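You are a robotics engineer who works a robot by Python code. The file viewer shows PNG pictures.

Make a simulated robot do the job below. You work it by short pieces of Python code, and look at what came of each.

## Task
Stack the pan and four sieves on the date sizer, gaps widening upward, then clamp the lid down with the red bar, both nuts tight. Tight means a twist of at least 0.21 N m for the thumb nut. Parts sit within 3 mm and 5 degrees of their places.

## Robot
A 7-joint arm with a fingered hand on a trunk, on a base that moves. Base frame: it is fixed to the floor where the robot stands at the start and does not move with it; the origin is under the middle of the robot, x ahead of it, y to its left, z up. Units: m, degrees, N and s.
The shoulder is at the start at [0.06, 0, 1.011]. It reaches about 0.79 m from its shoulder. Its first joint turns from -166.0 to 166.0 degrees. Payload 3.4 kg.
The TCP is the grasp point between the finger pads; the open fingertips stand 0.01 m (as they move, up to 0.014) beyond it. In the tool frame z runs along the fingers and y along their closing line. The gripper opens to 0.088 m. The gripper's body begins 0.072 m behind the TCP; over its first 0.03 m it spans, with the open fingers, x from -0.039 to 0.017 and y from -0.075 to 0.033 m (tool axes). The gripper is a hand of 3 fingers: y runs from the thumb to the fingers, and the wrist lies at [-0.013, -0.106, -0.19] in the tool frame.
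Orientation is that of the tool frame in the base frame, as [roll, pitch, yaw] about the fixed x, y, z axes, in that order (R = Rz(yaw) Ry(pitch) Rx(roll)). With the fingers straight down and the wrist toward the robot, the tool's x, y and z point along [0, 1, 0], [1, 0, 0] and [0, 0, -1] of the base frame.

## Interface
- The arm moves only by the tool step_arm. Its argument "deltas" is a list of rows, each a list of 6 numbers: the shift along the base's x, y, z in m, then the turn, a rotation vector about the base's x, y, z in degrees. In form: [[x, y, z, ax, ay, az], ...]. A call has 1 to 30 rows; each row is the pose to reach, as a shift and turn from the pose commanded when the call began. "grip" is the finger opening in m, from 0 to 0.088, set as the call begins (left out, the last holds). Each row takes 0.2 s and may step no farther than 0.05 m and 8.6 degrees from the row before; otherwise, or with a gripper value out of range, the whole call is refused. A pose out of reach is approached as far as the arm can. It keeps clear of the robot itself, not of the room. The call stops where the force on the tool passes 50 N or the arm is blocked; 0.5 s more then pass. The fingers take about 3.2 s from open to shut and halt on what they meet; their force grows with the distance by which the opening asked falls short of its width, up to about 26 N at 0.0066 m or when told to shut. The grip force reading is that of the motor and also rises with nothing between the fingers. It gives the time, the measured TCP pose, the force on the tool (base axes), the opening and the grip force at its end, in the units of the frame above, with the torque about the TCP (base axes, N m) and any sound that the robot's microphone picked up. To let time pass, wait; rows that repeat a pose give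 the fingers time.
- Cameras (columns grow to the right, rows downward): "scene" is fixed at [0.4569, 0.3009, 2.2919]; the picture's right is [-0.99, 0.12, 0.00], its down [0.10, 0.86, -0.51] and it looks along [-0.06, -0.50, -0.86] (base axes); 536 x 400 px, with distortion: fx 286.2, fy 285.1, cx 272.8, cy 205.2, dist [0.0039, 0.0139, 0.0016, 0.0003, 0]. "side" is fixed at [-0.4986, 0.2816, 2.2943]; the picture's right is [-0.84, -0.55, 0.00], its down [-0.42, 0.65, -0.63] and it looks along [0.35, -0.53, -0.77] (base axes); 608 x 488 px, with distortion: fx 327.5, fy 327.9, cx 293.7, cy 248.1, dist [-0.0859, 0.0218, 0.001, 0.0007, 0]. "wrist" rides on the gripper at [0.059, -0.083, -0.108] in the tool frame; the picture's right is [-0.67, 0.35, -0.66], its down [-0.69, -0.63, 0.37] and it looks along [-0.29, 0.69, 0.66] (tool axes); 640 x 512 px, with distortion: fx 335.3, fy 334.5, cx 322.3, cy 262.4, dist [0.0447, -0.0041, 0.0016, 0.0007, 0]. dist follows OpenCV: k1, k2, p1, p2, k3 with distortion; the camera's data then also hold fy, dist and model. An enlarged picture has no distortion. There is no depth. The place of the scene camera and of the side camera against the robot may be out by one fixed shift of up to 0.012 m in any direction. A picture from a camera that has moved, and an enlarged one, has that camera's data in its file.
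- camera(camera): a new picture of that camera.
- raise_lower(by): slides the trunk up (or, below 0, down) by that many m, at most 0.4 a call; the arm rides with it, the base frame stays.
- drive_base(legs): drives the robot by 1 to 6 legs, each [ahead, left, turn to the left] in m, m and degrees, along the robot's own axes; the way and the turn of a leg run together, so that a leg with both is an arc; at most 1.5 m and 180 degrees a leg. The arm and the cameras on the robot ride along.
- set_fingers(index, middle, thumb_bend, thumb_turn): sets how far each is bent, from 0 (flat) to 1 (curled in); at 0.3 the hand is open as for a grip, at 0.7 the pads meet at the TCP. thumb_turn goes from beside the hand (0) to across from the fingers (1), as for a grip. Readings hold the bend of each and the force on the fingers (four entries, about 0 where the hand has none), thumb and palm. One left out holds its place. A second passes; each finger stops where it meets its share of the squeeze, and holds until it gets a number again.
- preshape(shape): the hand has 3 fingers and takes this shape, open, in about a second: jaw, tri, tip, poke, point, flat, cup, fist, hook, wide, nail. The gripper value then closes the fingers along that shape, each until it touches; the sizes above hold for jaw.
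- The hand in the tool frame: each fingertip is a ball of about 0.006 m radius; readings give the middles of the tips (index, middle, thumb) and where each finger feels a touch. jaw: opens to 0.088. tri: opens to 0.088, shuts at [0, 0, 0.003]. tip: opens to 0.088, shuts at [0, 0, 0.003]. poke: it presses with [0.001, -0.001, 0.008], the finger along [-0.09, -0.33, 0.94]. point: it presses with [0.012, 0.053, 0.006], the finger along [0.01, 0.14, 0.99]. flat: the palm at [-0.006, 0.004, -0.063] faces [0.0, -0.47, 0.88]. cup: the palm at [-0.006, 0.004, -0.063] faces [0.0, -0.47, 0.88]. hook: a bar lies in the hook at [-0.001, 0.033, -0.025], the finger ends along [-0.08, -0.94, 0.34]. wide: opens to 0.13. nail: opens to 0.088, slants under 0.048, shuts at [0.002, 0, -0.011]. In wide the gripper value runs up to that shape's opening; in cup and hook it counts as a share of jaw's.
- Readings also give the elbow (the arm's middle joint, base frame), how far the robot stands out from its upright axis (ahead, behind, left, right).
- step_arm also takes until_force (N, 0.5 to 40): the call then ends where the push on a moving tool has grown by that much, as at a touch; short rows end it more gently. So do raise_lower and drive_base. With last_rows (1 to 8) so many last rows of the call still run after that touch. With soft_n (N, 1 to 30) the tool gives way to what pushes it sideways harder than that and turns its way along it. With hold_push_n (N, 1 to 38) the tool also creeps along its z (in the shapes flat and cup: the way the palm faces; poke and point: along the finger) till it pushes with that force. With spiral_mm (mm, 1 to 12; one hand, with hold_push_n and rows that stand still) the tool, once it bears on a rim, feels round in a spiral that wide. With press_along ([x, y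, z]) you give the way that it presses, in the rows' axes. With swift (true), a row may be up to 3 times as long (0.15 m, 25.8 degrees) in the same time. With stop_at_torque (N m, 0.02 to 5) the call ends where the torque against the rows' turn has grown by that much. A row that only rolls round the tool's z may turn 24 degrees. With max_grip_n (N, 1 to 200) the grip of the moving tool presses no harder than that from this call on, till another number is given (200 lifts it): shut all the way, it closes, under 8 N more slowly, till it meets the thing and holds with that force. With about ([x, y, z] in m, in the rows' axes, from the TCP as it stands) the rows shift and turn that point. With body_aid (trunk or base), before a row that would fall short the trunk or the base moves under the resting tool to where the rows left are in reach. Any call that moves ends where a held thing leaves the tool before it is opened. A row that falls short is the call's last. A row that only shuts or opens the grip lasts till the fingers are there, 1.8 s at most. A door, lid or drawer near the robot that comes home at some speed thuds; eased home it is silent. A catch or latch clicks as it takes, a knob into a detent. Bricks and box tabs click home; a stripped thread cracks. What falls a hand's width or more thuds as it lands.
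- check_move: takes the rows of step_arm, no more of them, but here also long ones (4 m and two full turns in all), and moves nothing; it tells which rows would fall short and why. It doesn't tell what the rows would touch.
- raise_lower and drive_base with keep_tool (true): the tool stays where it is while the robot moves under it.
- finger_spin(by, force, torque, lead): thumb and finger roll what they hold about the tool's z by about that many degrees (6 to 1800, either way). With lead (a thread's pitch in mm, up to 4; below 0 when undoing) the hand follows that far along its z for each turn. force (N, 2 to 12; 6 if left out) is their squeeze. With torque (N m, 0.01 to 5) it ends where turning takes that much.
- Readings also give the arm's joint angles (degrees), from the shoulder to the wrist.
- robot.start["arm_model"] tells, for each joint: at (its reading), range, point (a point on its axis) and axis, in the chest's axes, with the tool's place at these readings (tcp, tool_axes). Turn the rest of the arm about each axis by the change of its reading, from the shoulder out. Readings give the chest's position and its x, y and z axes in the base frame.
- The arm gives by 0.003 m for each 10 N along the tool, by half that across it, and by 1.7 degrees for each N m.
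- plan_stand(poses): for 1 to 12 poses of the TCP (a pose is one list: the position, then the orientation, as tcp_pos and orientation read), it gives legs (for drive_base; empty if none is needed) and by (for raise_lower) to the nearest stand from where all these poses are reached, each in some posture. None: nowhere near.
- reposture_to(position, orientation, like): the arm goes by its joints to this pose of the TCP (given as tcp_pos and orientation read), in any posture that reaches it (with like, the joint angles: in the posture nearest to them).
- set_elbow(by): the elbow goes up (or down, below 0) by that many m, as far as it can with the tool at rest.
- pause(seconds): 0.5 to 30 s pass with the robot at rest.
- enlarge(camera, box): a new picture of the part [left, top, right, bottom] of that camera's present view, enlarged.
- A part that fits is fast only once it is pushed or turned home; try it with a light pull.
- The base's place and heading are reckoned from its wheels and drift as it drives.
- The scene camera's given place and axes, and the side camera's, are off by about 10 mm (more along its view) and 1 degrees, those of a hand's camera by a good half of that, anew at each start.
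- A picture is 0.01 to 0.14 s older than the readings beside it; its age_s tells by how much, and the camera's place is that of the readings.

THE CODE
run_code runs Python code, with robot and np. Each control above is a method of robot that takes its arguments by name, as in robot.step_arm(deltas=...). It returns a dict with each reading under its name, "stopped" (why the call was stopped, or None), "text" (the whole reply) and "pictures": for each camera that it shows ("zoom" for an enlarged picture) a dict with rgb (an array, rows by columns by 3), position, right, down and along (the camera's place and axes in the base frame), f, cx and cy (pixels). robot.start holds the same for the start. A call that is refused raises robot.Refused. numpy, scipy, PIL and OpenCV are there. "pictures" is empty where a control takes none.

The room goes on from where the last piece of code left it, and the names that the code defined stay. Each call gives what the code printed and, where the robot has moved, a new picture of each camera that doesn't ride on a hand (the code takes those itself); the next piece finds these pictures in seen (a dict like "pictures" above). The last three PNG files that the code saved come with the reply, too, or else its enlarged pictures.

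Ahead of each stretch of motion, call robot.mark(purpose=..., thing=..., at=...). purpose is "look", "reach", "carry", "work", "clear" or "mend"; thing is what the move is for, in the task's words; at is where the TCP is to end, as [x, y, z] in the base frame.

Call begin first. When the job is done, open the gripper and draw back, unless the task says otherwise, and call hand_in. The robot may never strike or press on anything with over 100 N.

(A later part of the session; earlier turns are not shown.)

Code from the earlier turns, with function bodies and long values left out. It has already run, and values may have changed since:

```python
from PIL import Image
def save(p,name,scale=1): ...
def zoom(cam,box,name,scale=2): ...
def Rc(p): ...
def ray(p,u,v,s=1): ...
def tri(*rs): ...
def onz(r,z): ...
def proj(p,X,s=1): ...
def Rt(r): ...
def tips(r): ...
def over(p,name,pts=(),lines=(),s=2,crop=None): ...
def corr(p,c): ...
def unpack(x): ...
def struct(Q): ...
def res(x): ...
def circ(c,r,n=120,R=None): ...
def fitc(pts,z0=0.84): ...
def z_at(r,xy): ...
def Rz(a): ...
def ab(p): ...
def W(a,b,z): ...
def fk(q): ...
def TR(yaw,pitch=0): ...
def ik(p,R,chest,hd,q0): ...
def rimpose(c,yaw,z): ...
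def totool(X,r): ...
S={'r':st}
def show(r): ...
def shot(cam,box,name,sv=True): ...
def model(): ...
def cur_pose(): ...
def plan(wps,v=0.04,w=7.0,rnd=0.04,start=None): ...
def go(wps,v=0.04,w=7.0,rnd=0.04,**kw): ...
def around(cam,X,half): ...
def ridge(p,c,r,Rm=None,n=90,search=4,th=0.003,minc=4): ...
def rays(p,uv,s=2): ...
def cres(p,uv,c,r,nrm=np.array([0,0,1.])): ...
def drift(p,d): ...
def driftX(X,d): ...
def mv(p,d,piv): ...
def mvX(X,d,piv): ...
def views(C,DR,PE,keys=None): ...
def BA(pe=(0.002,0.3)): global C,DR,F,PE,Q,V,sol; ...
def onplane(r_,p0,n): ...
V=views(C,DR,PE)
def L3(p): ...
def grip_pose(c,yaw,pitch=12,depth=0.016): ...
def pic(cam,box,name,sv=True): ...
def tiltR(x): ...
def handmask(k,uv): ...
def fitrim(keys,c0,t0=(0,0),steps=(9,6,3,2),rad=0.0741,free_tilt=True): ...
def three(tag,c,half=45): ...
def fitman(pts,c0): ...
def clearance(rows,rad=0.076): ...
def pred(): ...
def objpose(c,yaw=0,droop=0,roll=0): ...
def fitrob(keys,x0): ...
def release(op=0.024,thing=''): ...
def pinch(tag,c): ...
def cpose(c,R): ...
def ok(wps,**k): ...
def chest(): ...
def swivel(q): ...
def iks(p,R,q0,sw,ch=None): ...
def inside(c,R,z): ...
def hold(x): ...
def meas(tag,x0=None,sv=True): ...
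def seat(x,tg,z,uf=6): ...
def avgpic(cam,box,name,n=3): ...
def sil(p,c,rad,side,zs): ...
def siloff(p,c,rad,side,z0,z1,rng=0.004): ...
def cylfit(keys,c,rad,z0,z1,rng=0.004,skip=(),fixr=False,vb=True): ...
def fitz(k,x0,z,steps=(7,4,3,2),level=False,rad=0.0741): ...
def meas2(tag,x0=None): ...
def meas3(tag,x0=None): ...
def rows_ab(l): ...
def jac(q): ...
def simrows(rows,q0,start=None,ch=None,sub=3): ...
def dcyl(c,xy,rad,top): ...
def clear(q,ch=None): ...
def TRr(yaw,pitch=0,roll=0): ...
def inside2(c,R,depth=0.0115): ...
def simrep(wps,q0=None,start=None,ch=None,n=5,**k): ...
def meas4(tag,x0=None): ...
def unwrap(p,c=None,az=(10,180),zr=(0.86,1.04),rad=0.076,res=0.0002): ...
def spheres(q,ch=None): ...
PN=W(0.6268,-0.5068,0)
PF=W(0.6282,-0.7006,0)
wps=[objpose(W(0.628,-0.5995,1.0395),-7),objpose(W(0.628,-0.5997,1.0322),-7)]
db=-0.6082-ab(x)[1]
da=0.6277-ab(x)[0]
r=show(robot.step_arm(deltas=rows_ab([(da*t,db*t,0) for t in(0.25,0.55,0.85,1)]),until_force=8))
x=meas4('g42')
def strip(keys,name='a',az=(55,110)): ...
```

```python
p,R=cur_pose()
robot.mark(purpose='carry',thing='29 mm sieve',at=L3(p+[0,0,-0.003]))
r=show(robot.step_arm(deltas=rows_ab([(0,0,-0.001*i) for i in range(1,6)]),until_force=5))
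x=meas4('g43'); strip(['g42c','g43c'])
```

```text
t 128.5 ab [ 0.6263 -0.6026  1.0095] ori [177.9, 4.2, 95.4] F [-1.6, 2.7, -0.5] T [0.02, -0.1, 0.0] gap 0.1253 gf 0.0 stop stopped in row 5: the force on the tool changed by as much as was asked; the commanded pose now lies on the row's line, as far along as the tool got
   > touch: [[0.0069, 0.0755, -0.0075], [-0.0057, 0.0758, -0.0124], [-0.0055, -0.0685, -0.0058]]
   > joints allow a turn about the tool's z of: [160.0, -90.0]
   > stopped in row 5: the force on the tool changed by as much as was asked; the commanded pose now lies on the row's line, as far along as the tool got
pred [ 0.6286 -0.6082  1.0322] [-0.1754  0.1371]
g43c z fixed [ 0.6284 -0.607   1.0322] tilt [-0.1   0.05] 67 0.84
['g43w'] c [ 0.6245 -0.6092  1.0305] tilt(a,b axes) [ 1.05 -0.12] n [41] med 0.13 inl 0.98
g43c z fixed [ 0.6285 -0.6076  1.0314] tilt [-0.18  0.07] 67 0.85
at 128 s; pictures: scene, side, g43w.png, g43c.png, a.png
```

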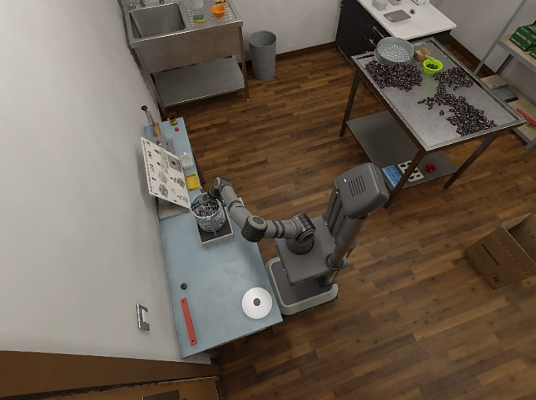

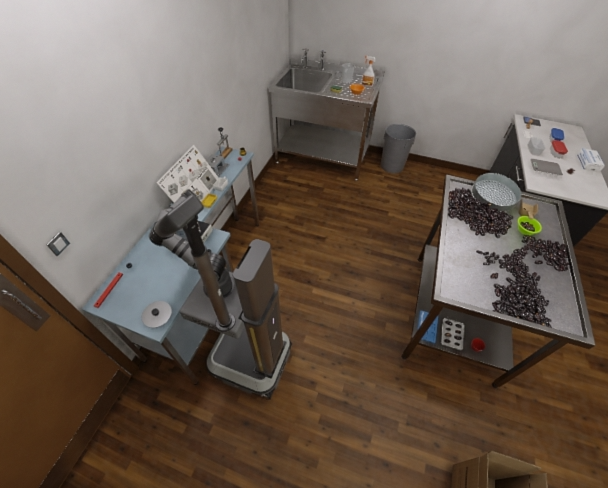

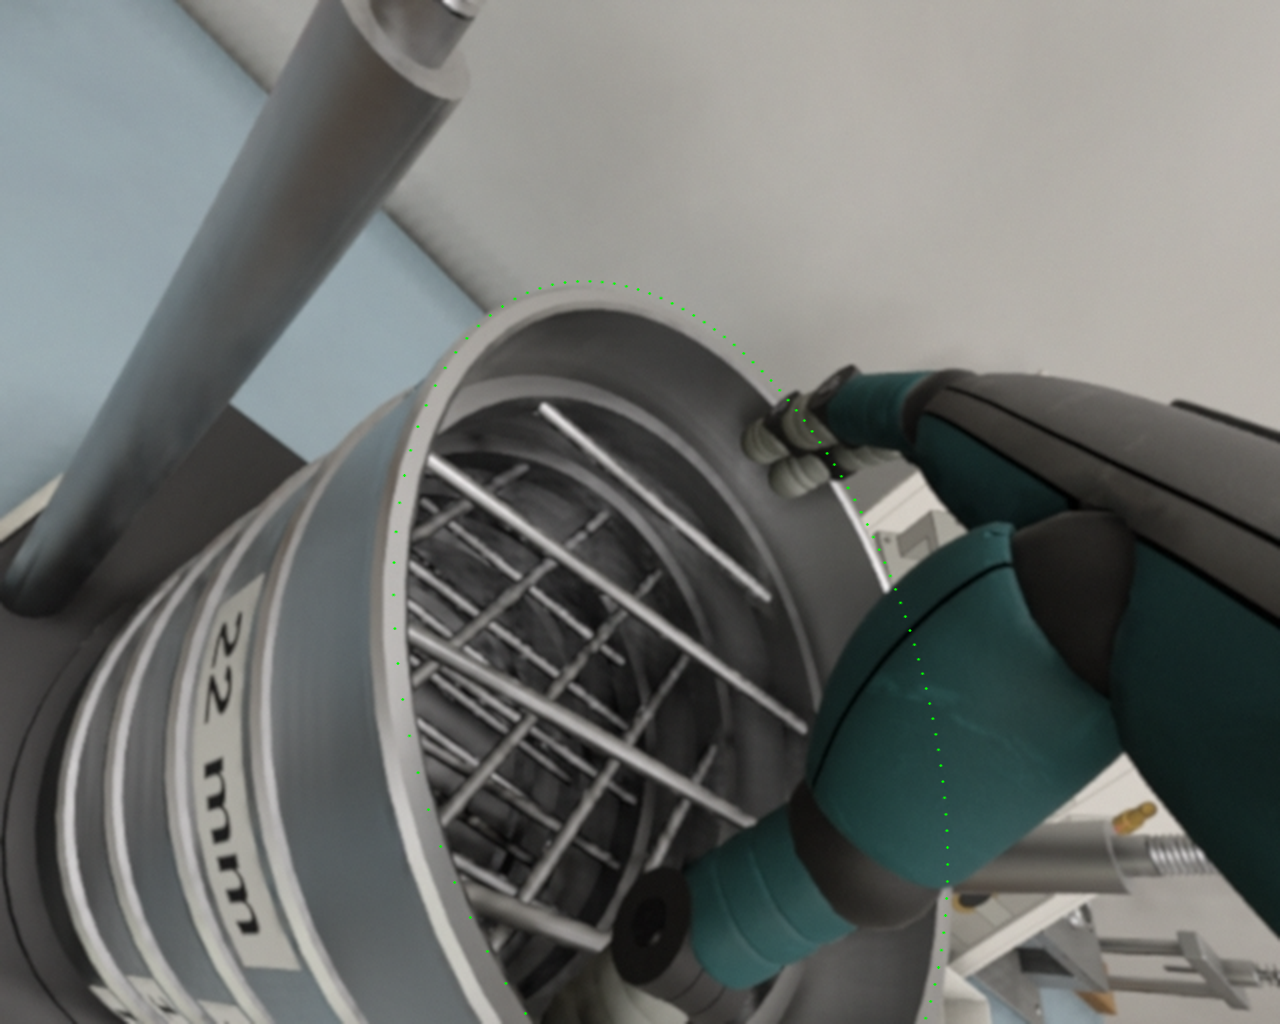

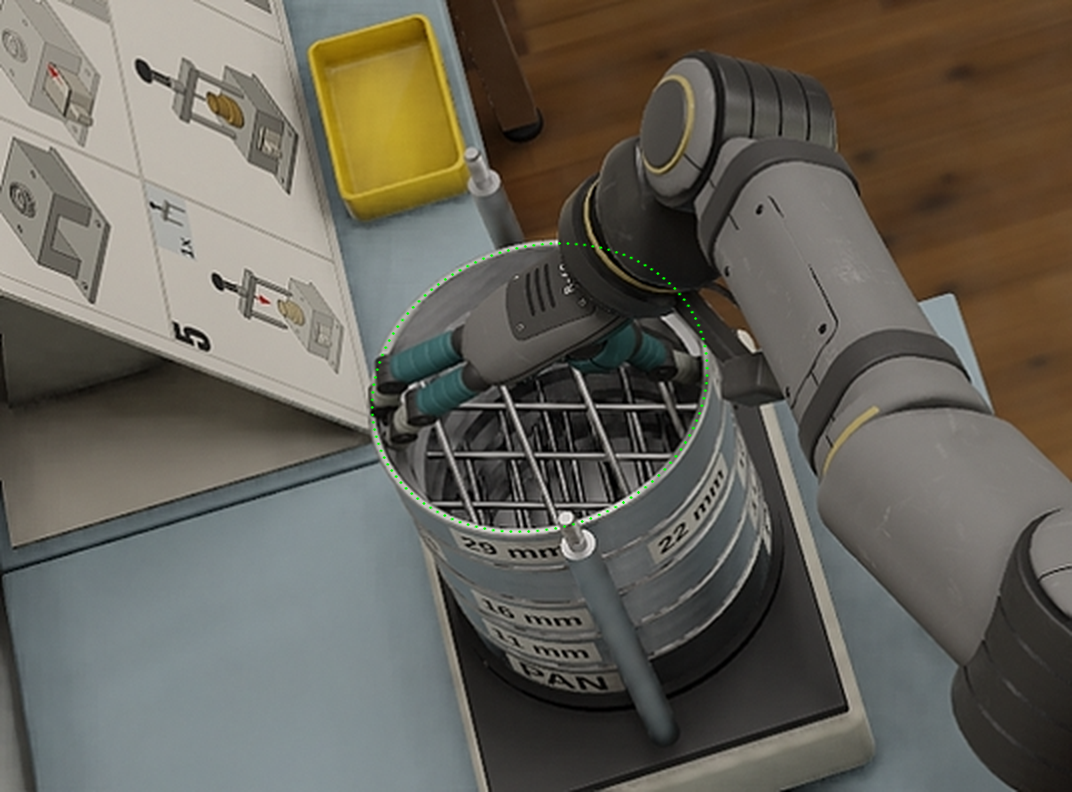

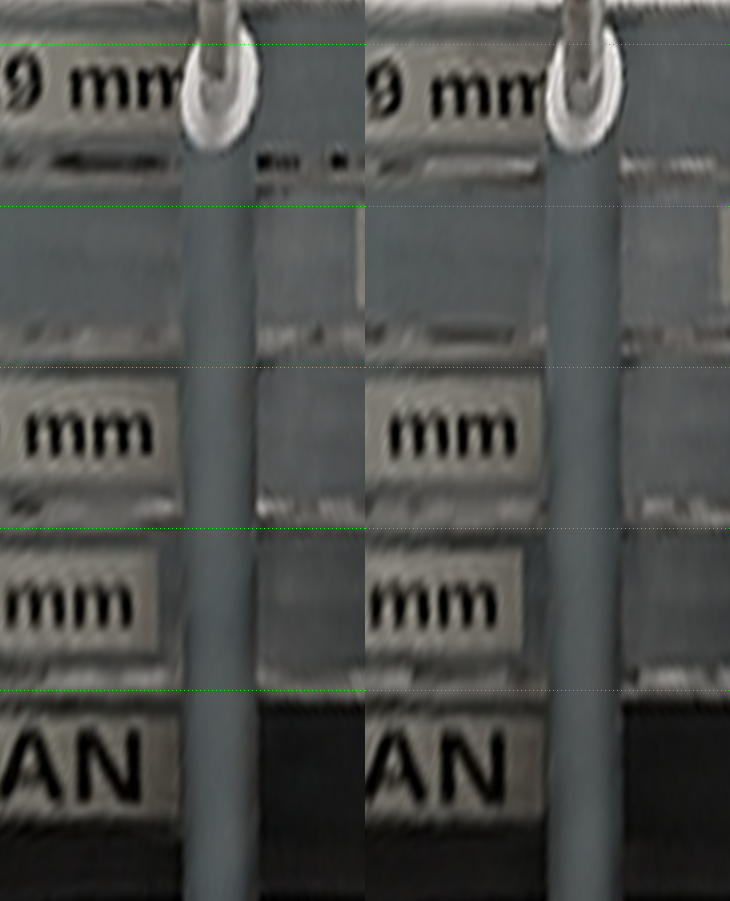

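```python
p,R=cur_pose()
robot.mark(purpose='clear',thing='29 mm sieve',at=L3(p))
print(S['r'].get('finger forces'), [k for k in S['r'].keys()])
r=show(robot.step_arm(deltas=rows_ab([(0,0,0)]),grip=0.121))
print(r['text'])
x=meas4('g44'); strip(['g43c','g44c'])
```

```text
[15.8, 19.7, 0.0, 0.1, 34.3, 0.0] ['stopped', 'text', 't', 'tcp_pos', 'orientation', 'ft_force', 'torque', 'finger_gap', 'gripper_force', 'shape', 'bend', 'finger forces', 'fingertips', 'touch', 'joint angles', 'elbow', "joints allow a turn about the tool's z of", 'trunk travel left (down, up)', 'robot x, y, heading', 'stands out', 'chest position', 'chest axes', 'stopped in row 5', 'pictures']
t 129.5 ab [ 0.6261 -0.6044  1.0085] ori [178.0, 4.4, 95.3] F [1.5, 0.6, -0.1] T [-0.04, 0.02, -0.02] gap 0.1211 gf 0.0 stop stopped in row 1: the held thing left the tool; the commanded pose is now the measured one
   > mean force: [0.17, 0.31, 0.52]
   > touch: [-, [-0.0091, 0.0755, -0.0176], [0.0037, -0.071, -0.0063]]
   > joints allow a turn about the tool's z of: [160.0, -90.0]
   > stopped in row 1: the held thing left the tool; the commanded pose is now the measured one
t: 129.5
tcp_pos: [0.7427, -0.4536, 1.0085]
orientation: [178.0, 4.4, 95.3]
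ft_force: [1.5, 0.6, -0.1]
mean force: [0.17, 0.31, 0.52]
torque: [-0.04, 0.02, -0.02]
finger_gap: 0.1211
gripper_force: 0.0
shape: wide
bend: [0.19, 0.19, 0.0, 1.0]
finger forces: [0.0, 1.1, 0.1, 0.0, 1.7, 0.0]
fingertips: [[0.0048, 0.0636, -0.0082], [-0.0093, 0.0659, -0.0065], [-0.0001, -0.0627, -0.0055]]
touch: [-, [-0.0091, 0.0755, -0.0176], [0.0037, -0.071, -0.0063]]
joint angles: [-9.7, 54.6, -78.9, 100.2, 96.2, 65.8, -90.7]
elbow: [0.4977, -0.1869, 1.2579]
joints allow a turn about the tool's z of: [160.0, -90.0]
trunk travel left (down, up): [-0.584, 0.006]
robot x, y, heading: [0.2258, -0.2527, 12.8]
stands out: [0.534, 0.269, 0.262, 0.343]
chest position: [0.2264, -0.2517, 1.1106]
chest axes: [[0.9756, 0.2195, 0.0001], [-0.2195, 0.9756, -0.0002], [-0.0002, 0.0001, 1.0]]
stopped in row 1: the held thing left the tool; the commanded pose is now the measured one
pred [ 0.6284 -0.6099  1.0313] [-0.3616  0.2612]
g44c z fixed [ 0.6277 -0.6067  1.0313] tilt [-0.12 -0.16] 68 0.84
['g44w'] c [ 0.625  -0.6094  1.0314] tilt(a,b axes) [ 0.6  -0.12] n [43] med 0.15 inl 1.0
g44c z fixed [ 0.6277 -0.6067  1.0313] tilt [-0.11 -0.18] 68 0.84
at 129 s; pictures: scene, side, g44w.png, g44c.png, a.png
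```

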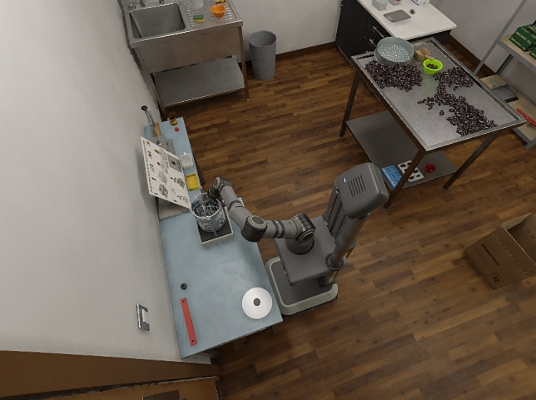

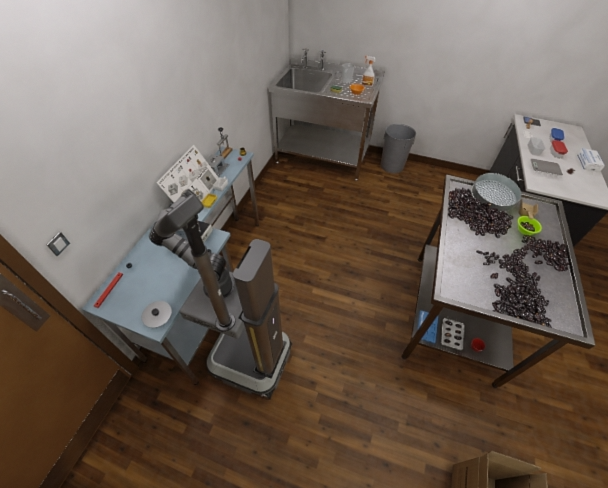

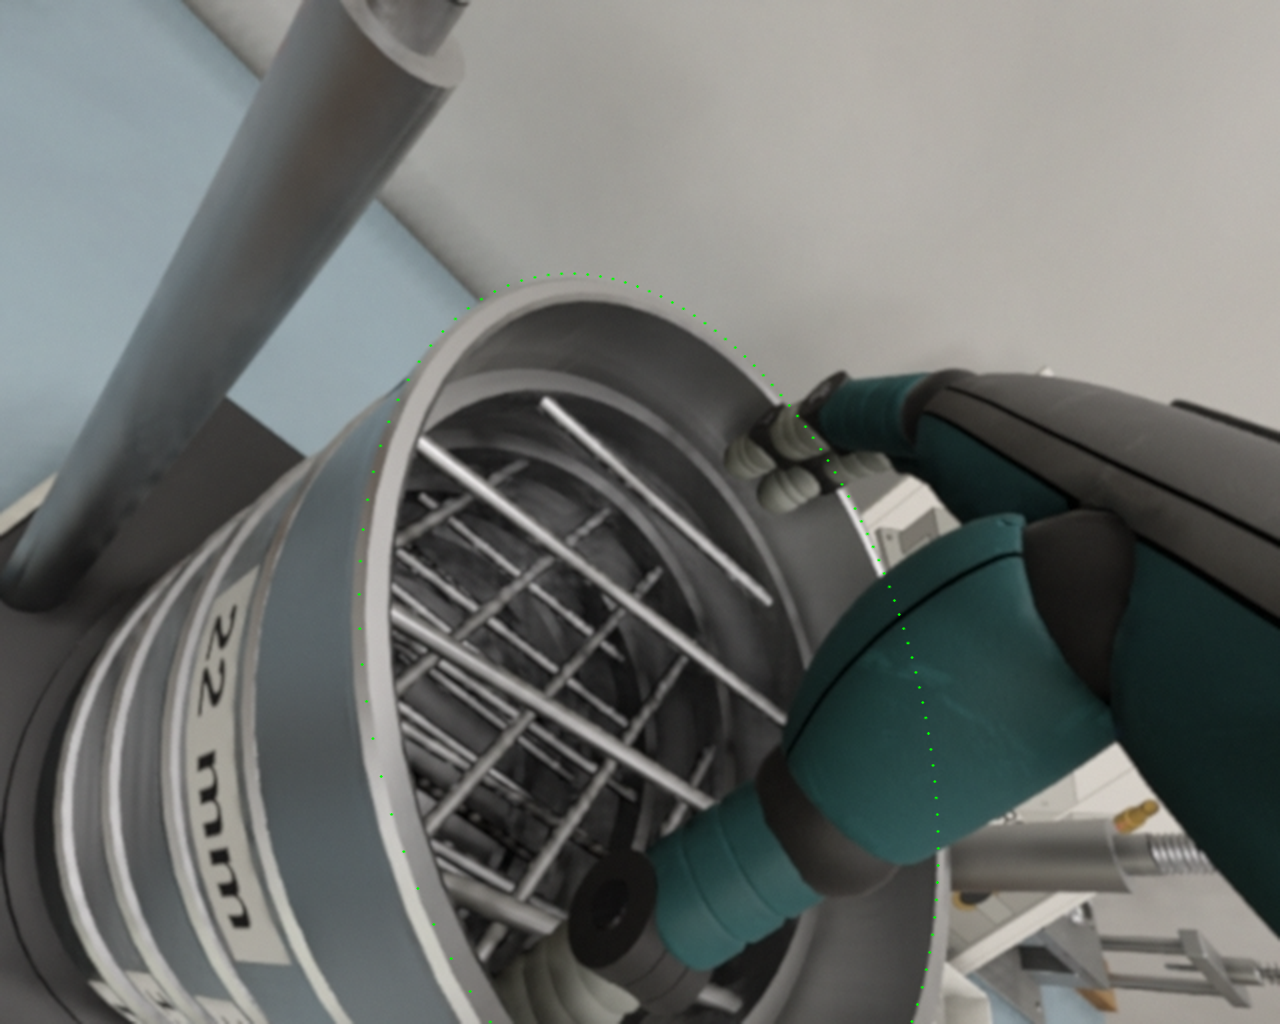

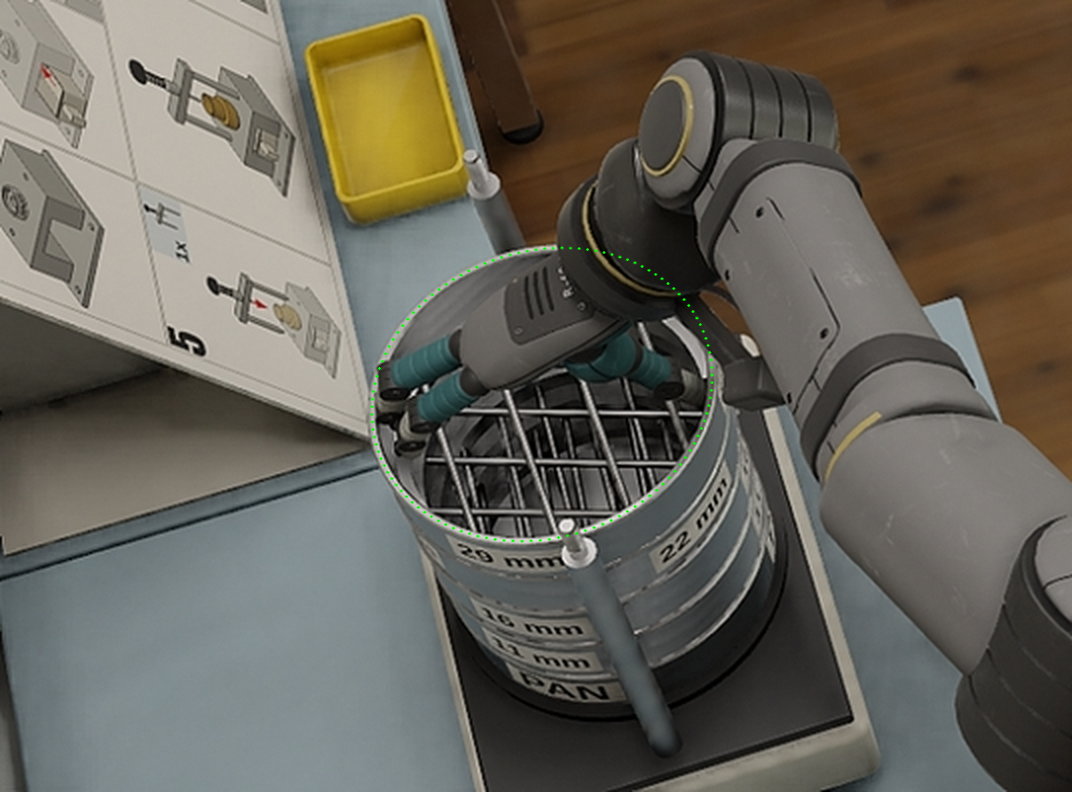

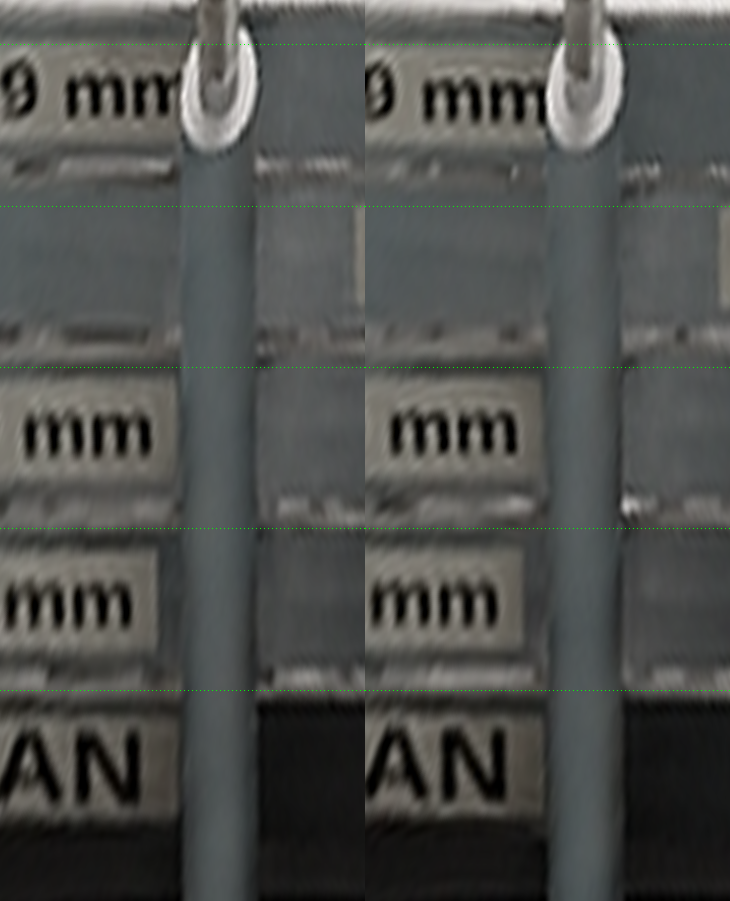

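```python
p,R=cur_pose()
robot.mark(purpose='carry',thing='29 mm sieve',at=L3(p+W(0,0.003,0)))
r=show(robot.step_arm(deltas=rows_ab([(0,0.001,0),(0,0.002,0),(0,0.003,0)])))
print(r['finger forces'])
x=meas4('g45'); strip(['g44c','g45c'])
```

```text
t 130.8 ab [ 0.6252 -0.6021  1.0085] ori [177.5, 4.4, 95.2] F [2.2, -0.2, 0.3] T [0.04, -0.38, -0.06] gap 0.1255 gf 0.0 stop None
   > touch: [-, [-0.0088, 0.073, -0.017], [0.0018, -0.0716, -0.0076]]
   > joints allow a turn about the tool's z of: [160.0, -90.0]
[0.0, 6.5, 0.0, 0.0, 8.5, 0.0]
pred [ 0.6273 -0.6075  1.0313] [-0.4255 -0.2331]
g45c z fixed [ 0.6259 -0.6054  1.0313] tilt [-0.12  0.16] 66 0.82
['g45w'] c [ 0.6229 -0.6067  1.0317] tilt(a,b axes) [0.83 0.23] n [40] med 0.14 inl 1.0
g45c z fixed [ 0.6258 -0.6053  1.0315] tilt [-0.11  0.18] 66 0.82
at 131 s; pictures: scene, side, g45w.png, g45c.png, a.png
```

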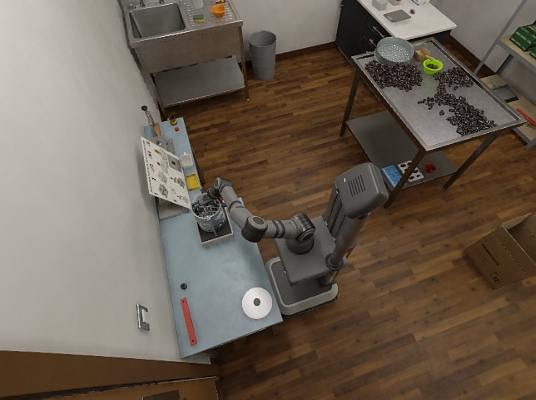

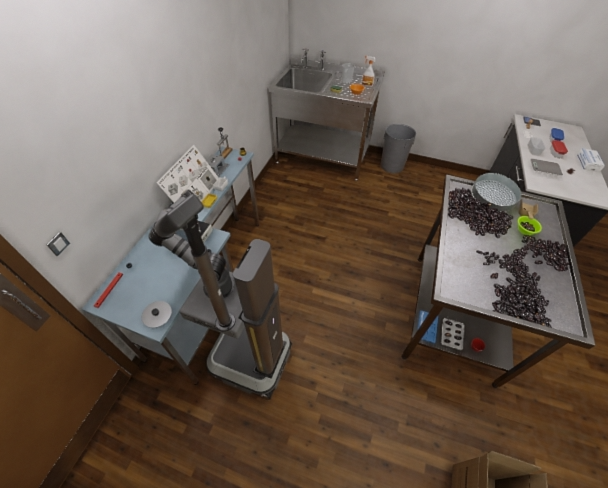

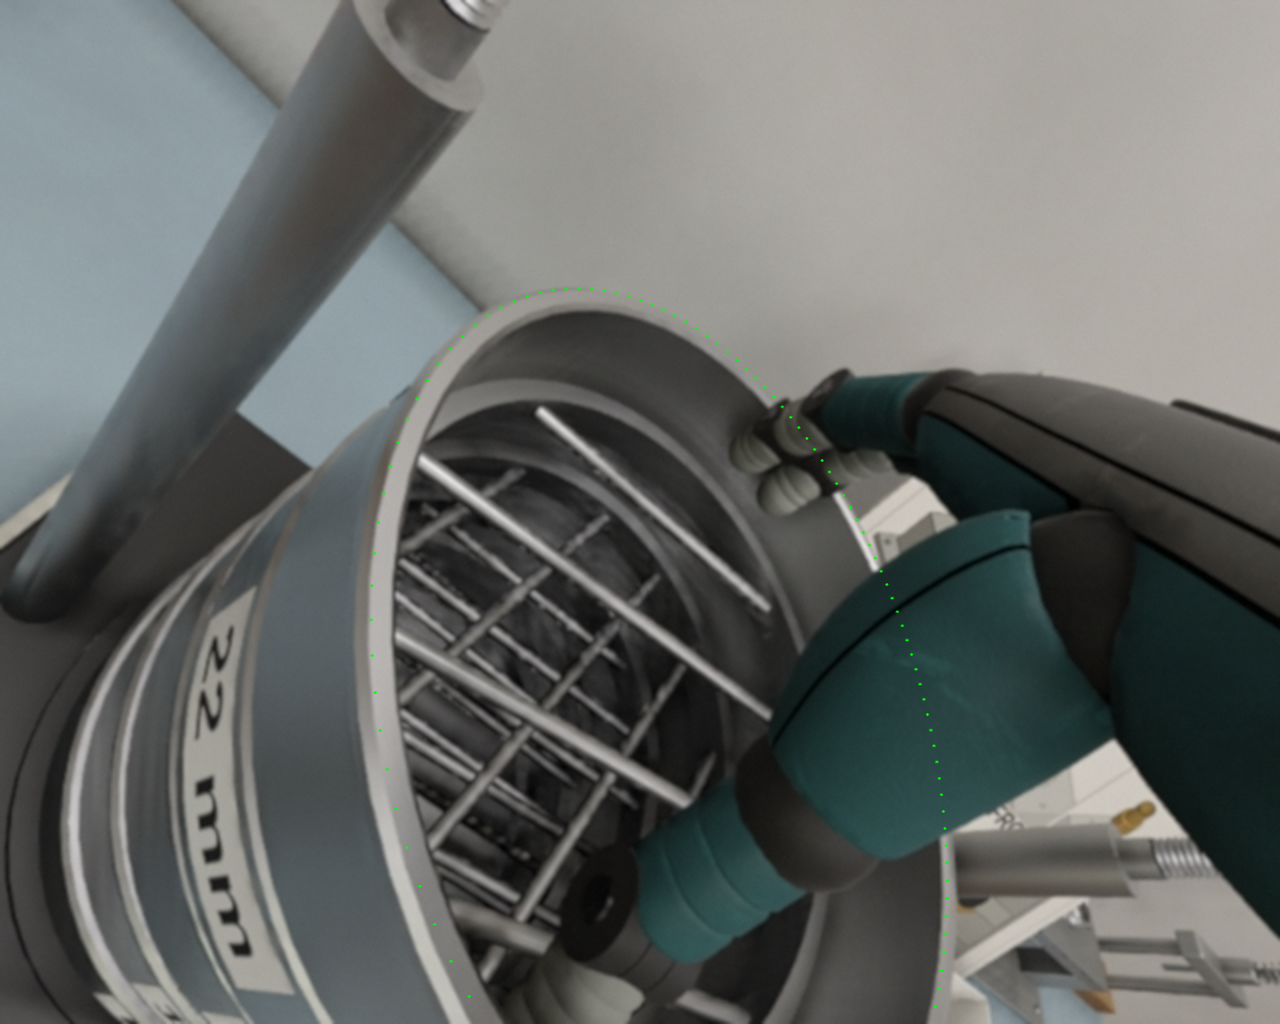

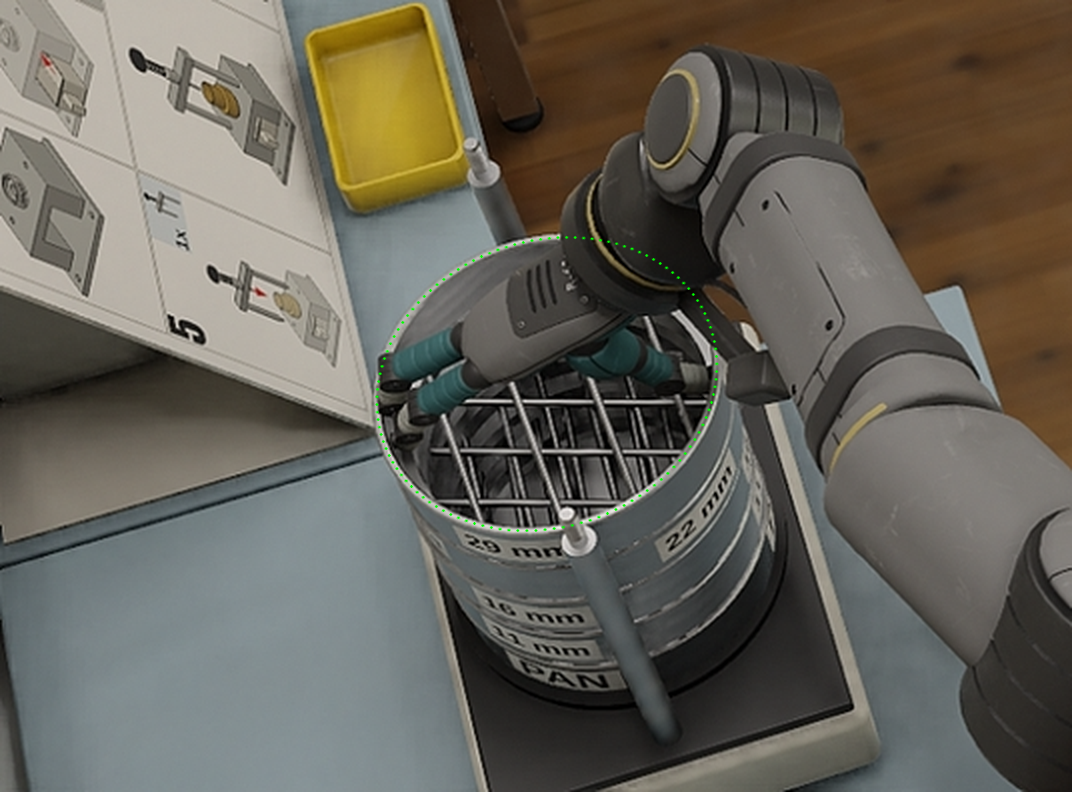

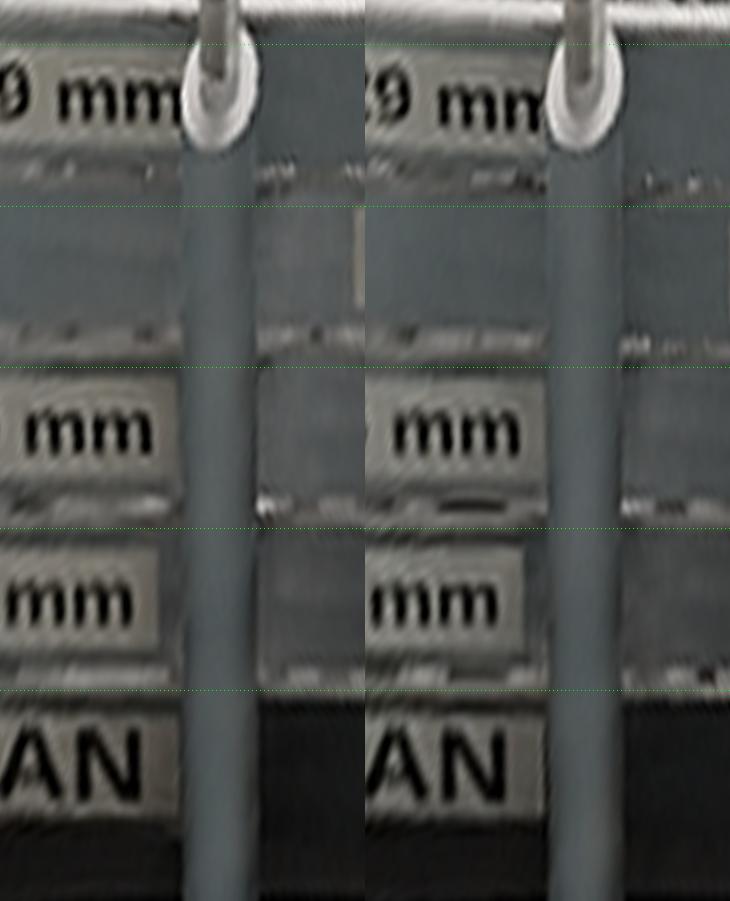

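```python
p,R=cur_pose()
robot.mark(purpose='carry',thing='29 mm sieve',at=L3(p+W(0.0022,0.0012,0)))
r=show(robot.step_arm(deltas=rows_ab([(0.0011,0.0006,0),(0.0022,0.0012,0)])))
print(r['finger forces'])
x=meas4('g46'); strip(['g45c','g46c'])
```

```text
t 131.9 ab [ 0.6277 -0.6001  1.0107] ori [177.4, 4.4, 95.2] F [2.3, -1.5, 4.1] T [0.04, -0.39, -0.07] gap 0.1234 gf 0.0 stop None
   > touch: [[0.0078, 0.0692, -0.0028], [-0.0082, 0.0718, -0.0158], [-0.0034, -0.0745, -0.0119]]
   > joints allow a turn about the tool's z of: [160.0, -90.0]
[4.2, 11.6, 0.1, 0.0, 17.6, 0.0]
pred [ 0.6298 -0.6055  1.0335] [-0.4382 -0.332 ]
g46c z fixed [ 0.6263 -0.6056  1.0335] tilt [-0.1   2.44] 62 0.85
['g46w'] c [ 0.6222 -0.6064  1.0345] tilt(a,b axes) [0.97 2.63] n [40] med 0.1 inl 0.98
g46c z fixed [ 0.6262 -0.6053  1.034 ] tilt [-0.07  2.49] 62 0.85
at 132 s; pictures: scene, side, g46w.png, g46c.png, a.png
```

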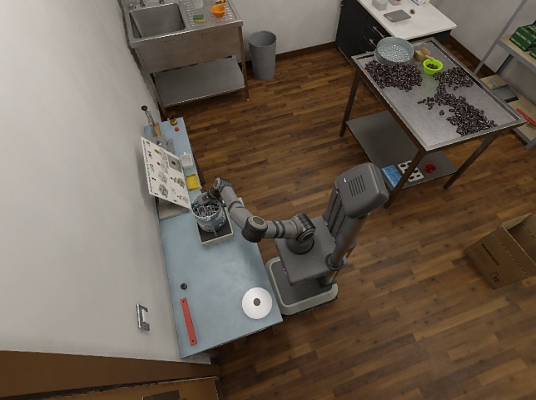

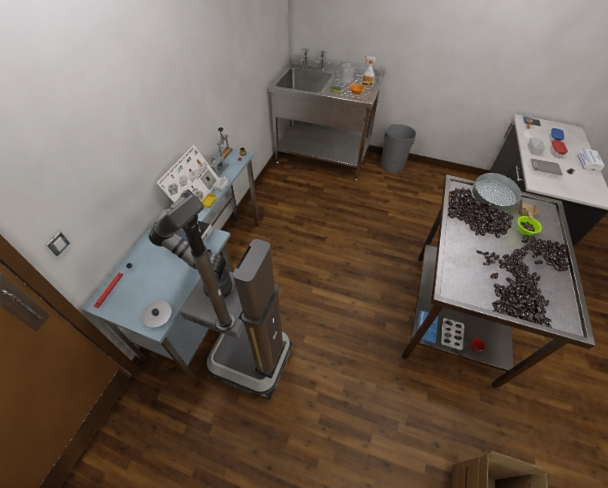

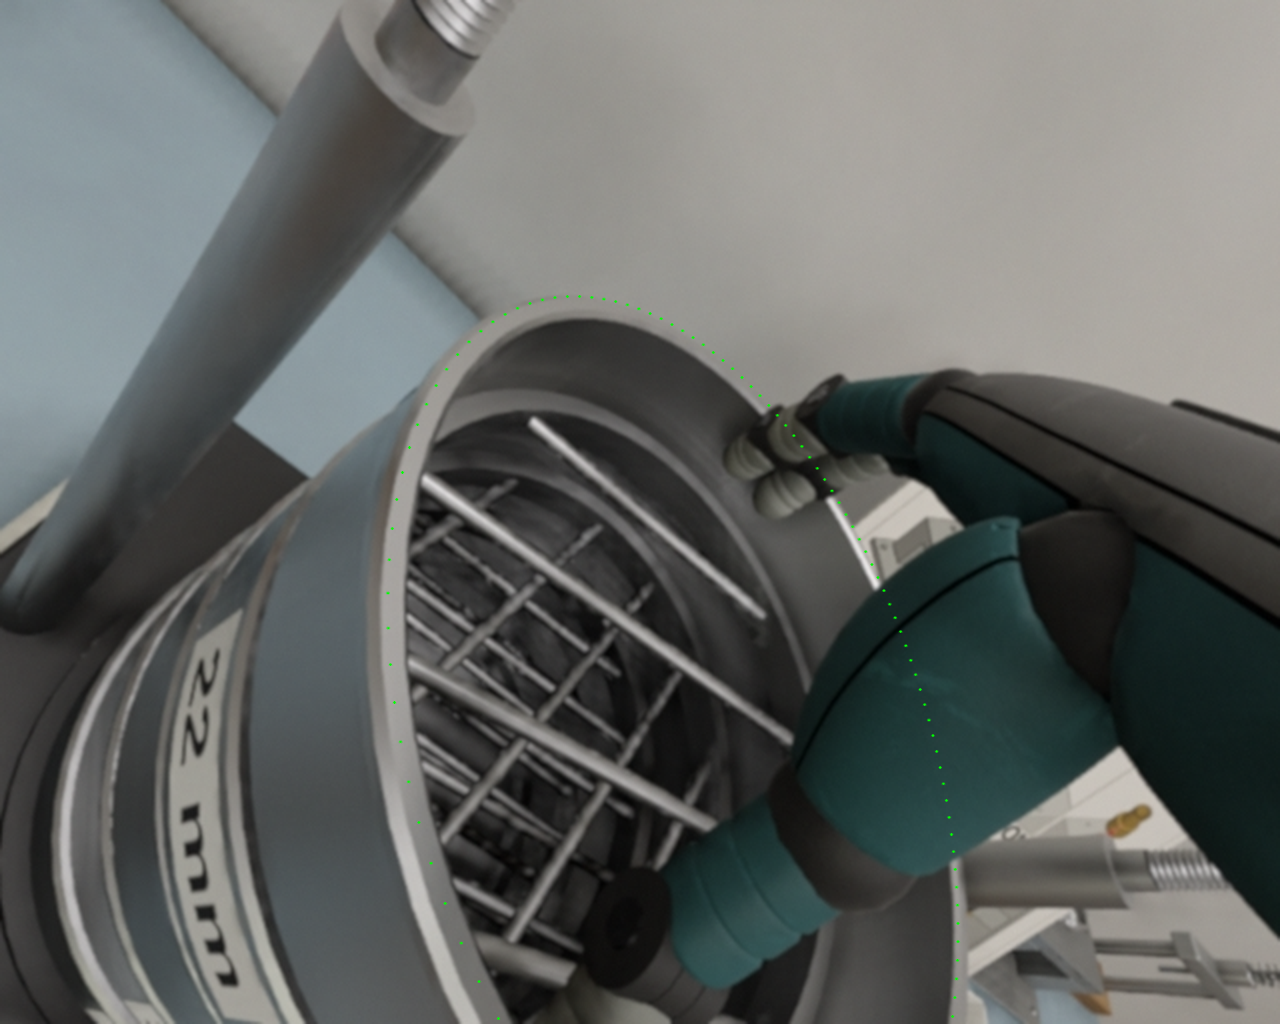

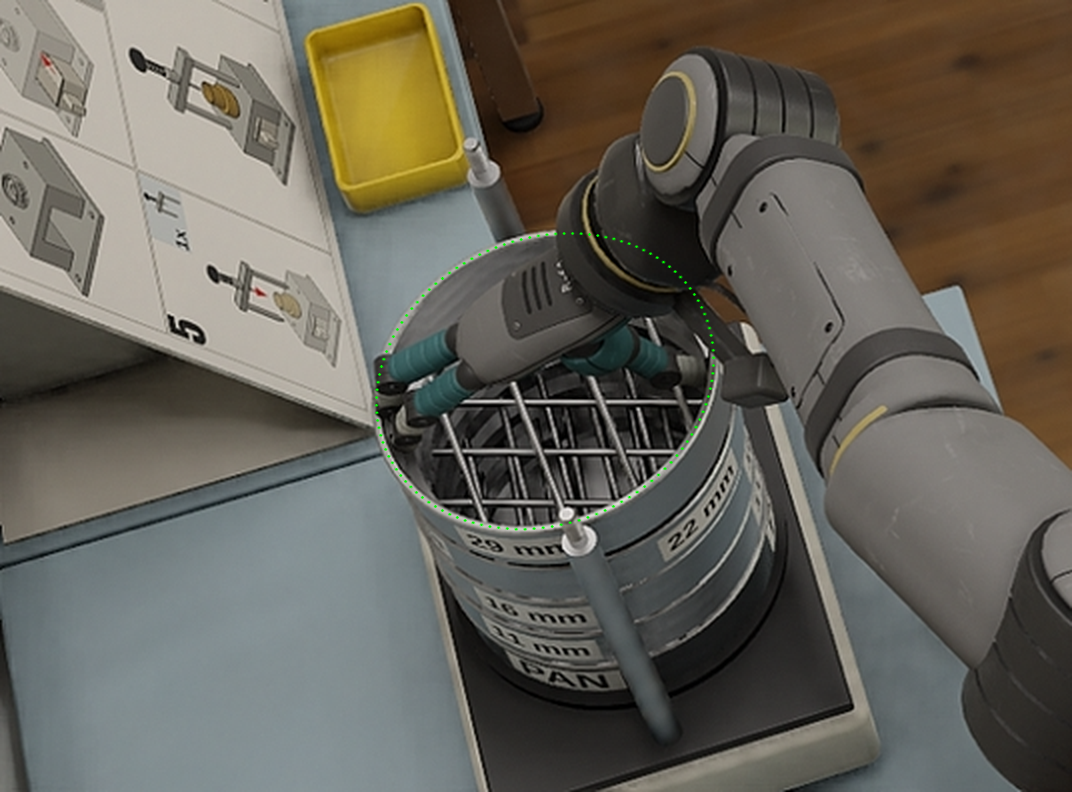

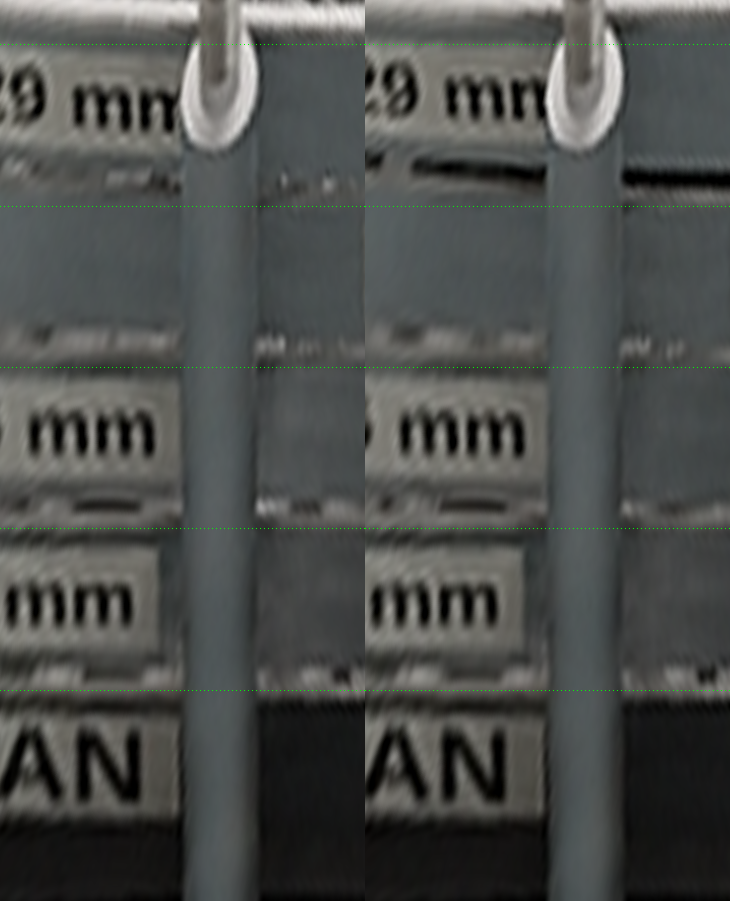

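```python
p,R=cur_pose()
robot.mark(purpose='clear',thing='29 mm sieve',at=L3(p))
r=show(robot.step_arm(deltas=rows_ab([(0,0,0)]),grip=0.1))
print(r['finger forces'],r['fingertips'])
x=meas4('g47',np.r_[W(0.6265,-0.605,1.0312),0,0]); strip(['g45c','g47c'])
```

```text
t 137.1 ab [ 0.6283 -0.6014  1.0092] ori [177.8, 4.2, 95.3] F [-1.1, -1.3, 1.3] T [0.0, -0.16, -0.09] gap 0.1253 gf 0.1 stop None
   > mean force: [0.03, -1.66, 1.9]
   > touch: [[0.0072, 0.0719, -0.0062], [-0.0084, 0.0741, -0.0171], [0.0019, -0.0718, -0.0091]]
   > joints allow a turn about the tool's z of: [160.0, -90.0]
[5.2, 20.4, 0.0, 0.0, 25.7, 0.1] [[0.0053, 0.0664, -0.0101], [-0.0086, 0.0673, -0.0074], [0.0007, -0.0644, -0.0081]]
pred [ 0.6265 -0.605   1.0312] [0. 0.]
g47c z fixed [ 0.6277 -0.6034  1.0312] tilt [-0.    0.96] 60 0.85
['g47w'] c [ 0.6242 -0.6045  1.0328] tilt(a,b axes) [0.97 1.1 ] n [41] med 0.15 inl 0.98
g47c z fixed [ 0.6276 -0.6029  1.032 ] tilt [0.04 0.97] 60 0.85
at 137 s; pictures: scene, side, g47w.png, g47c.png, a.png
```

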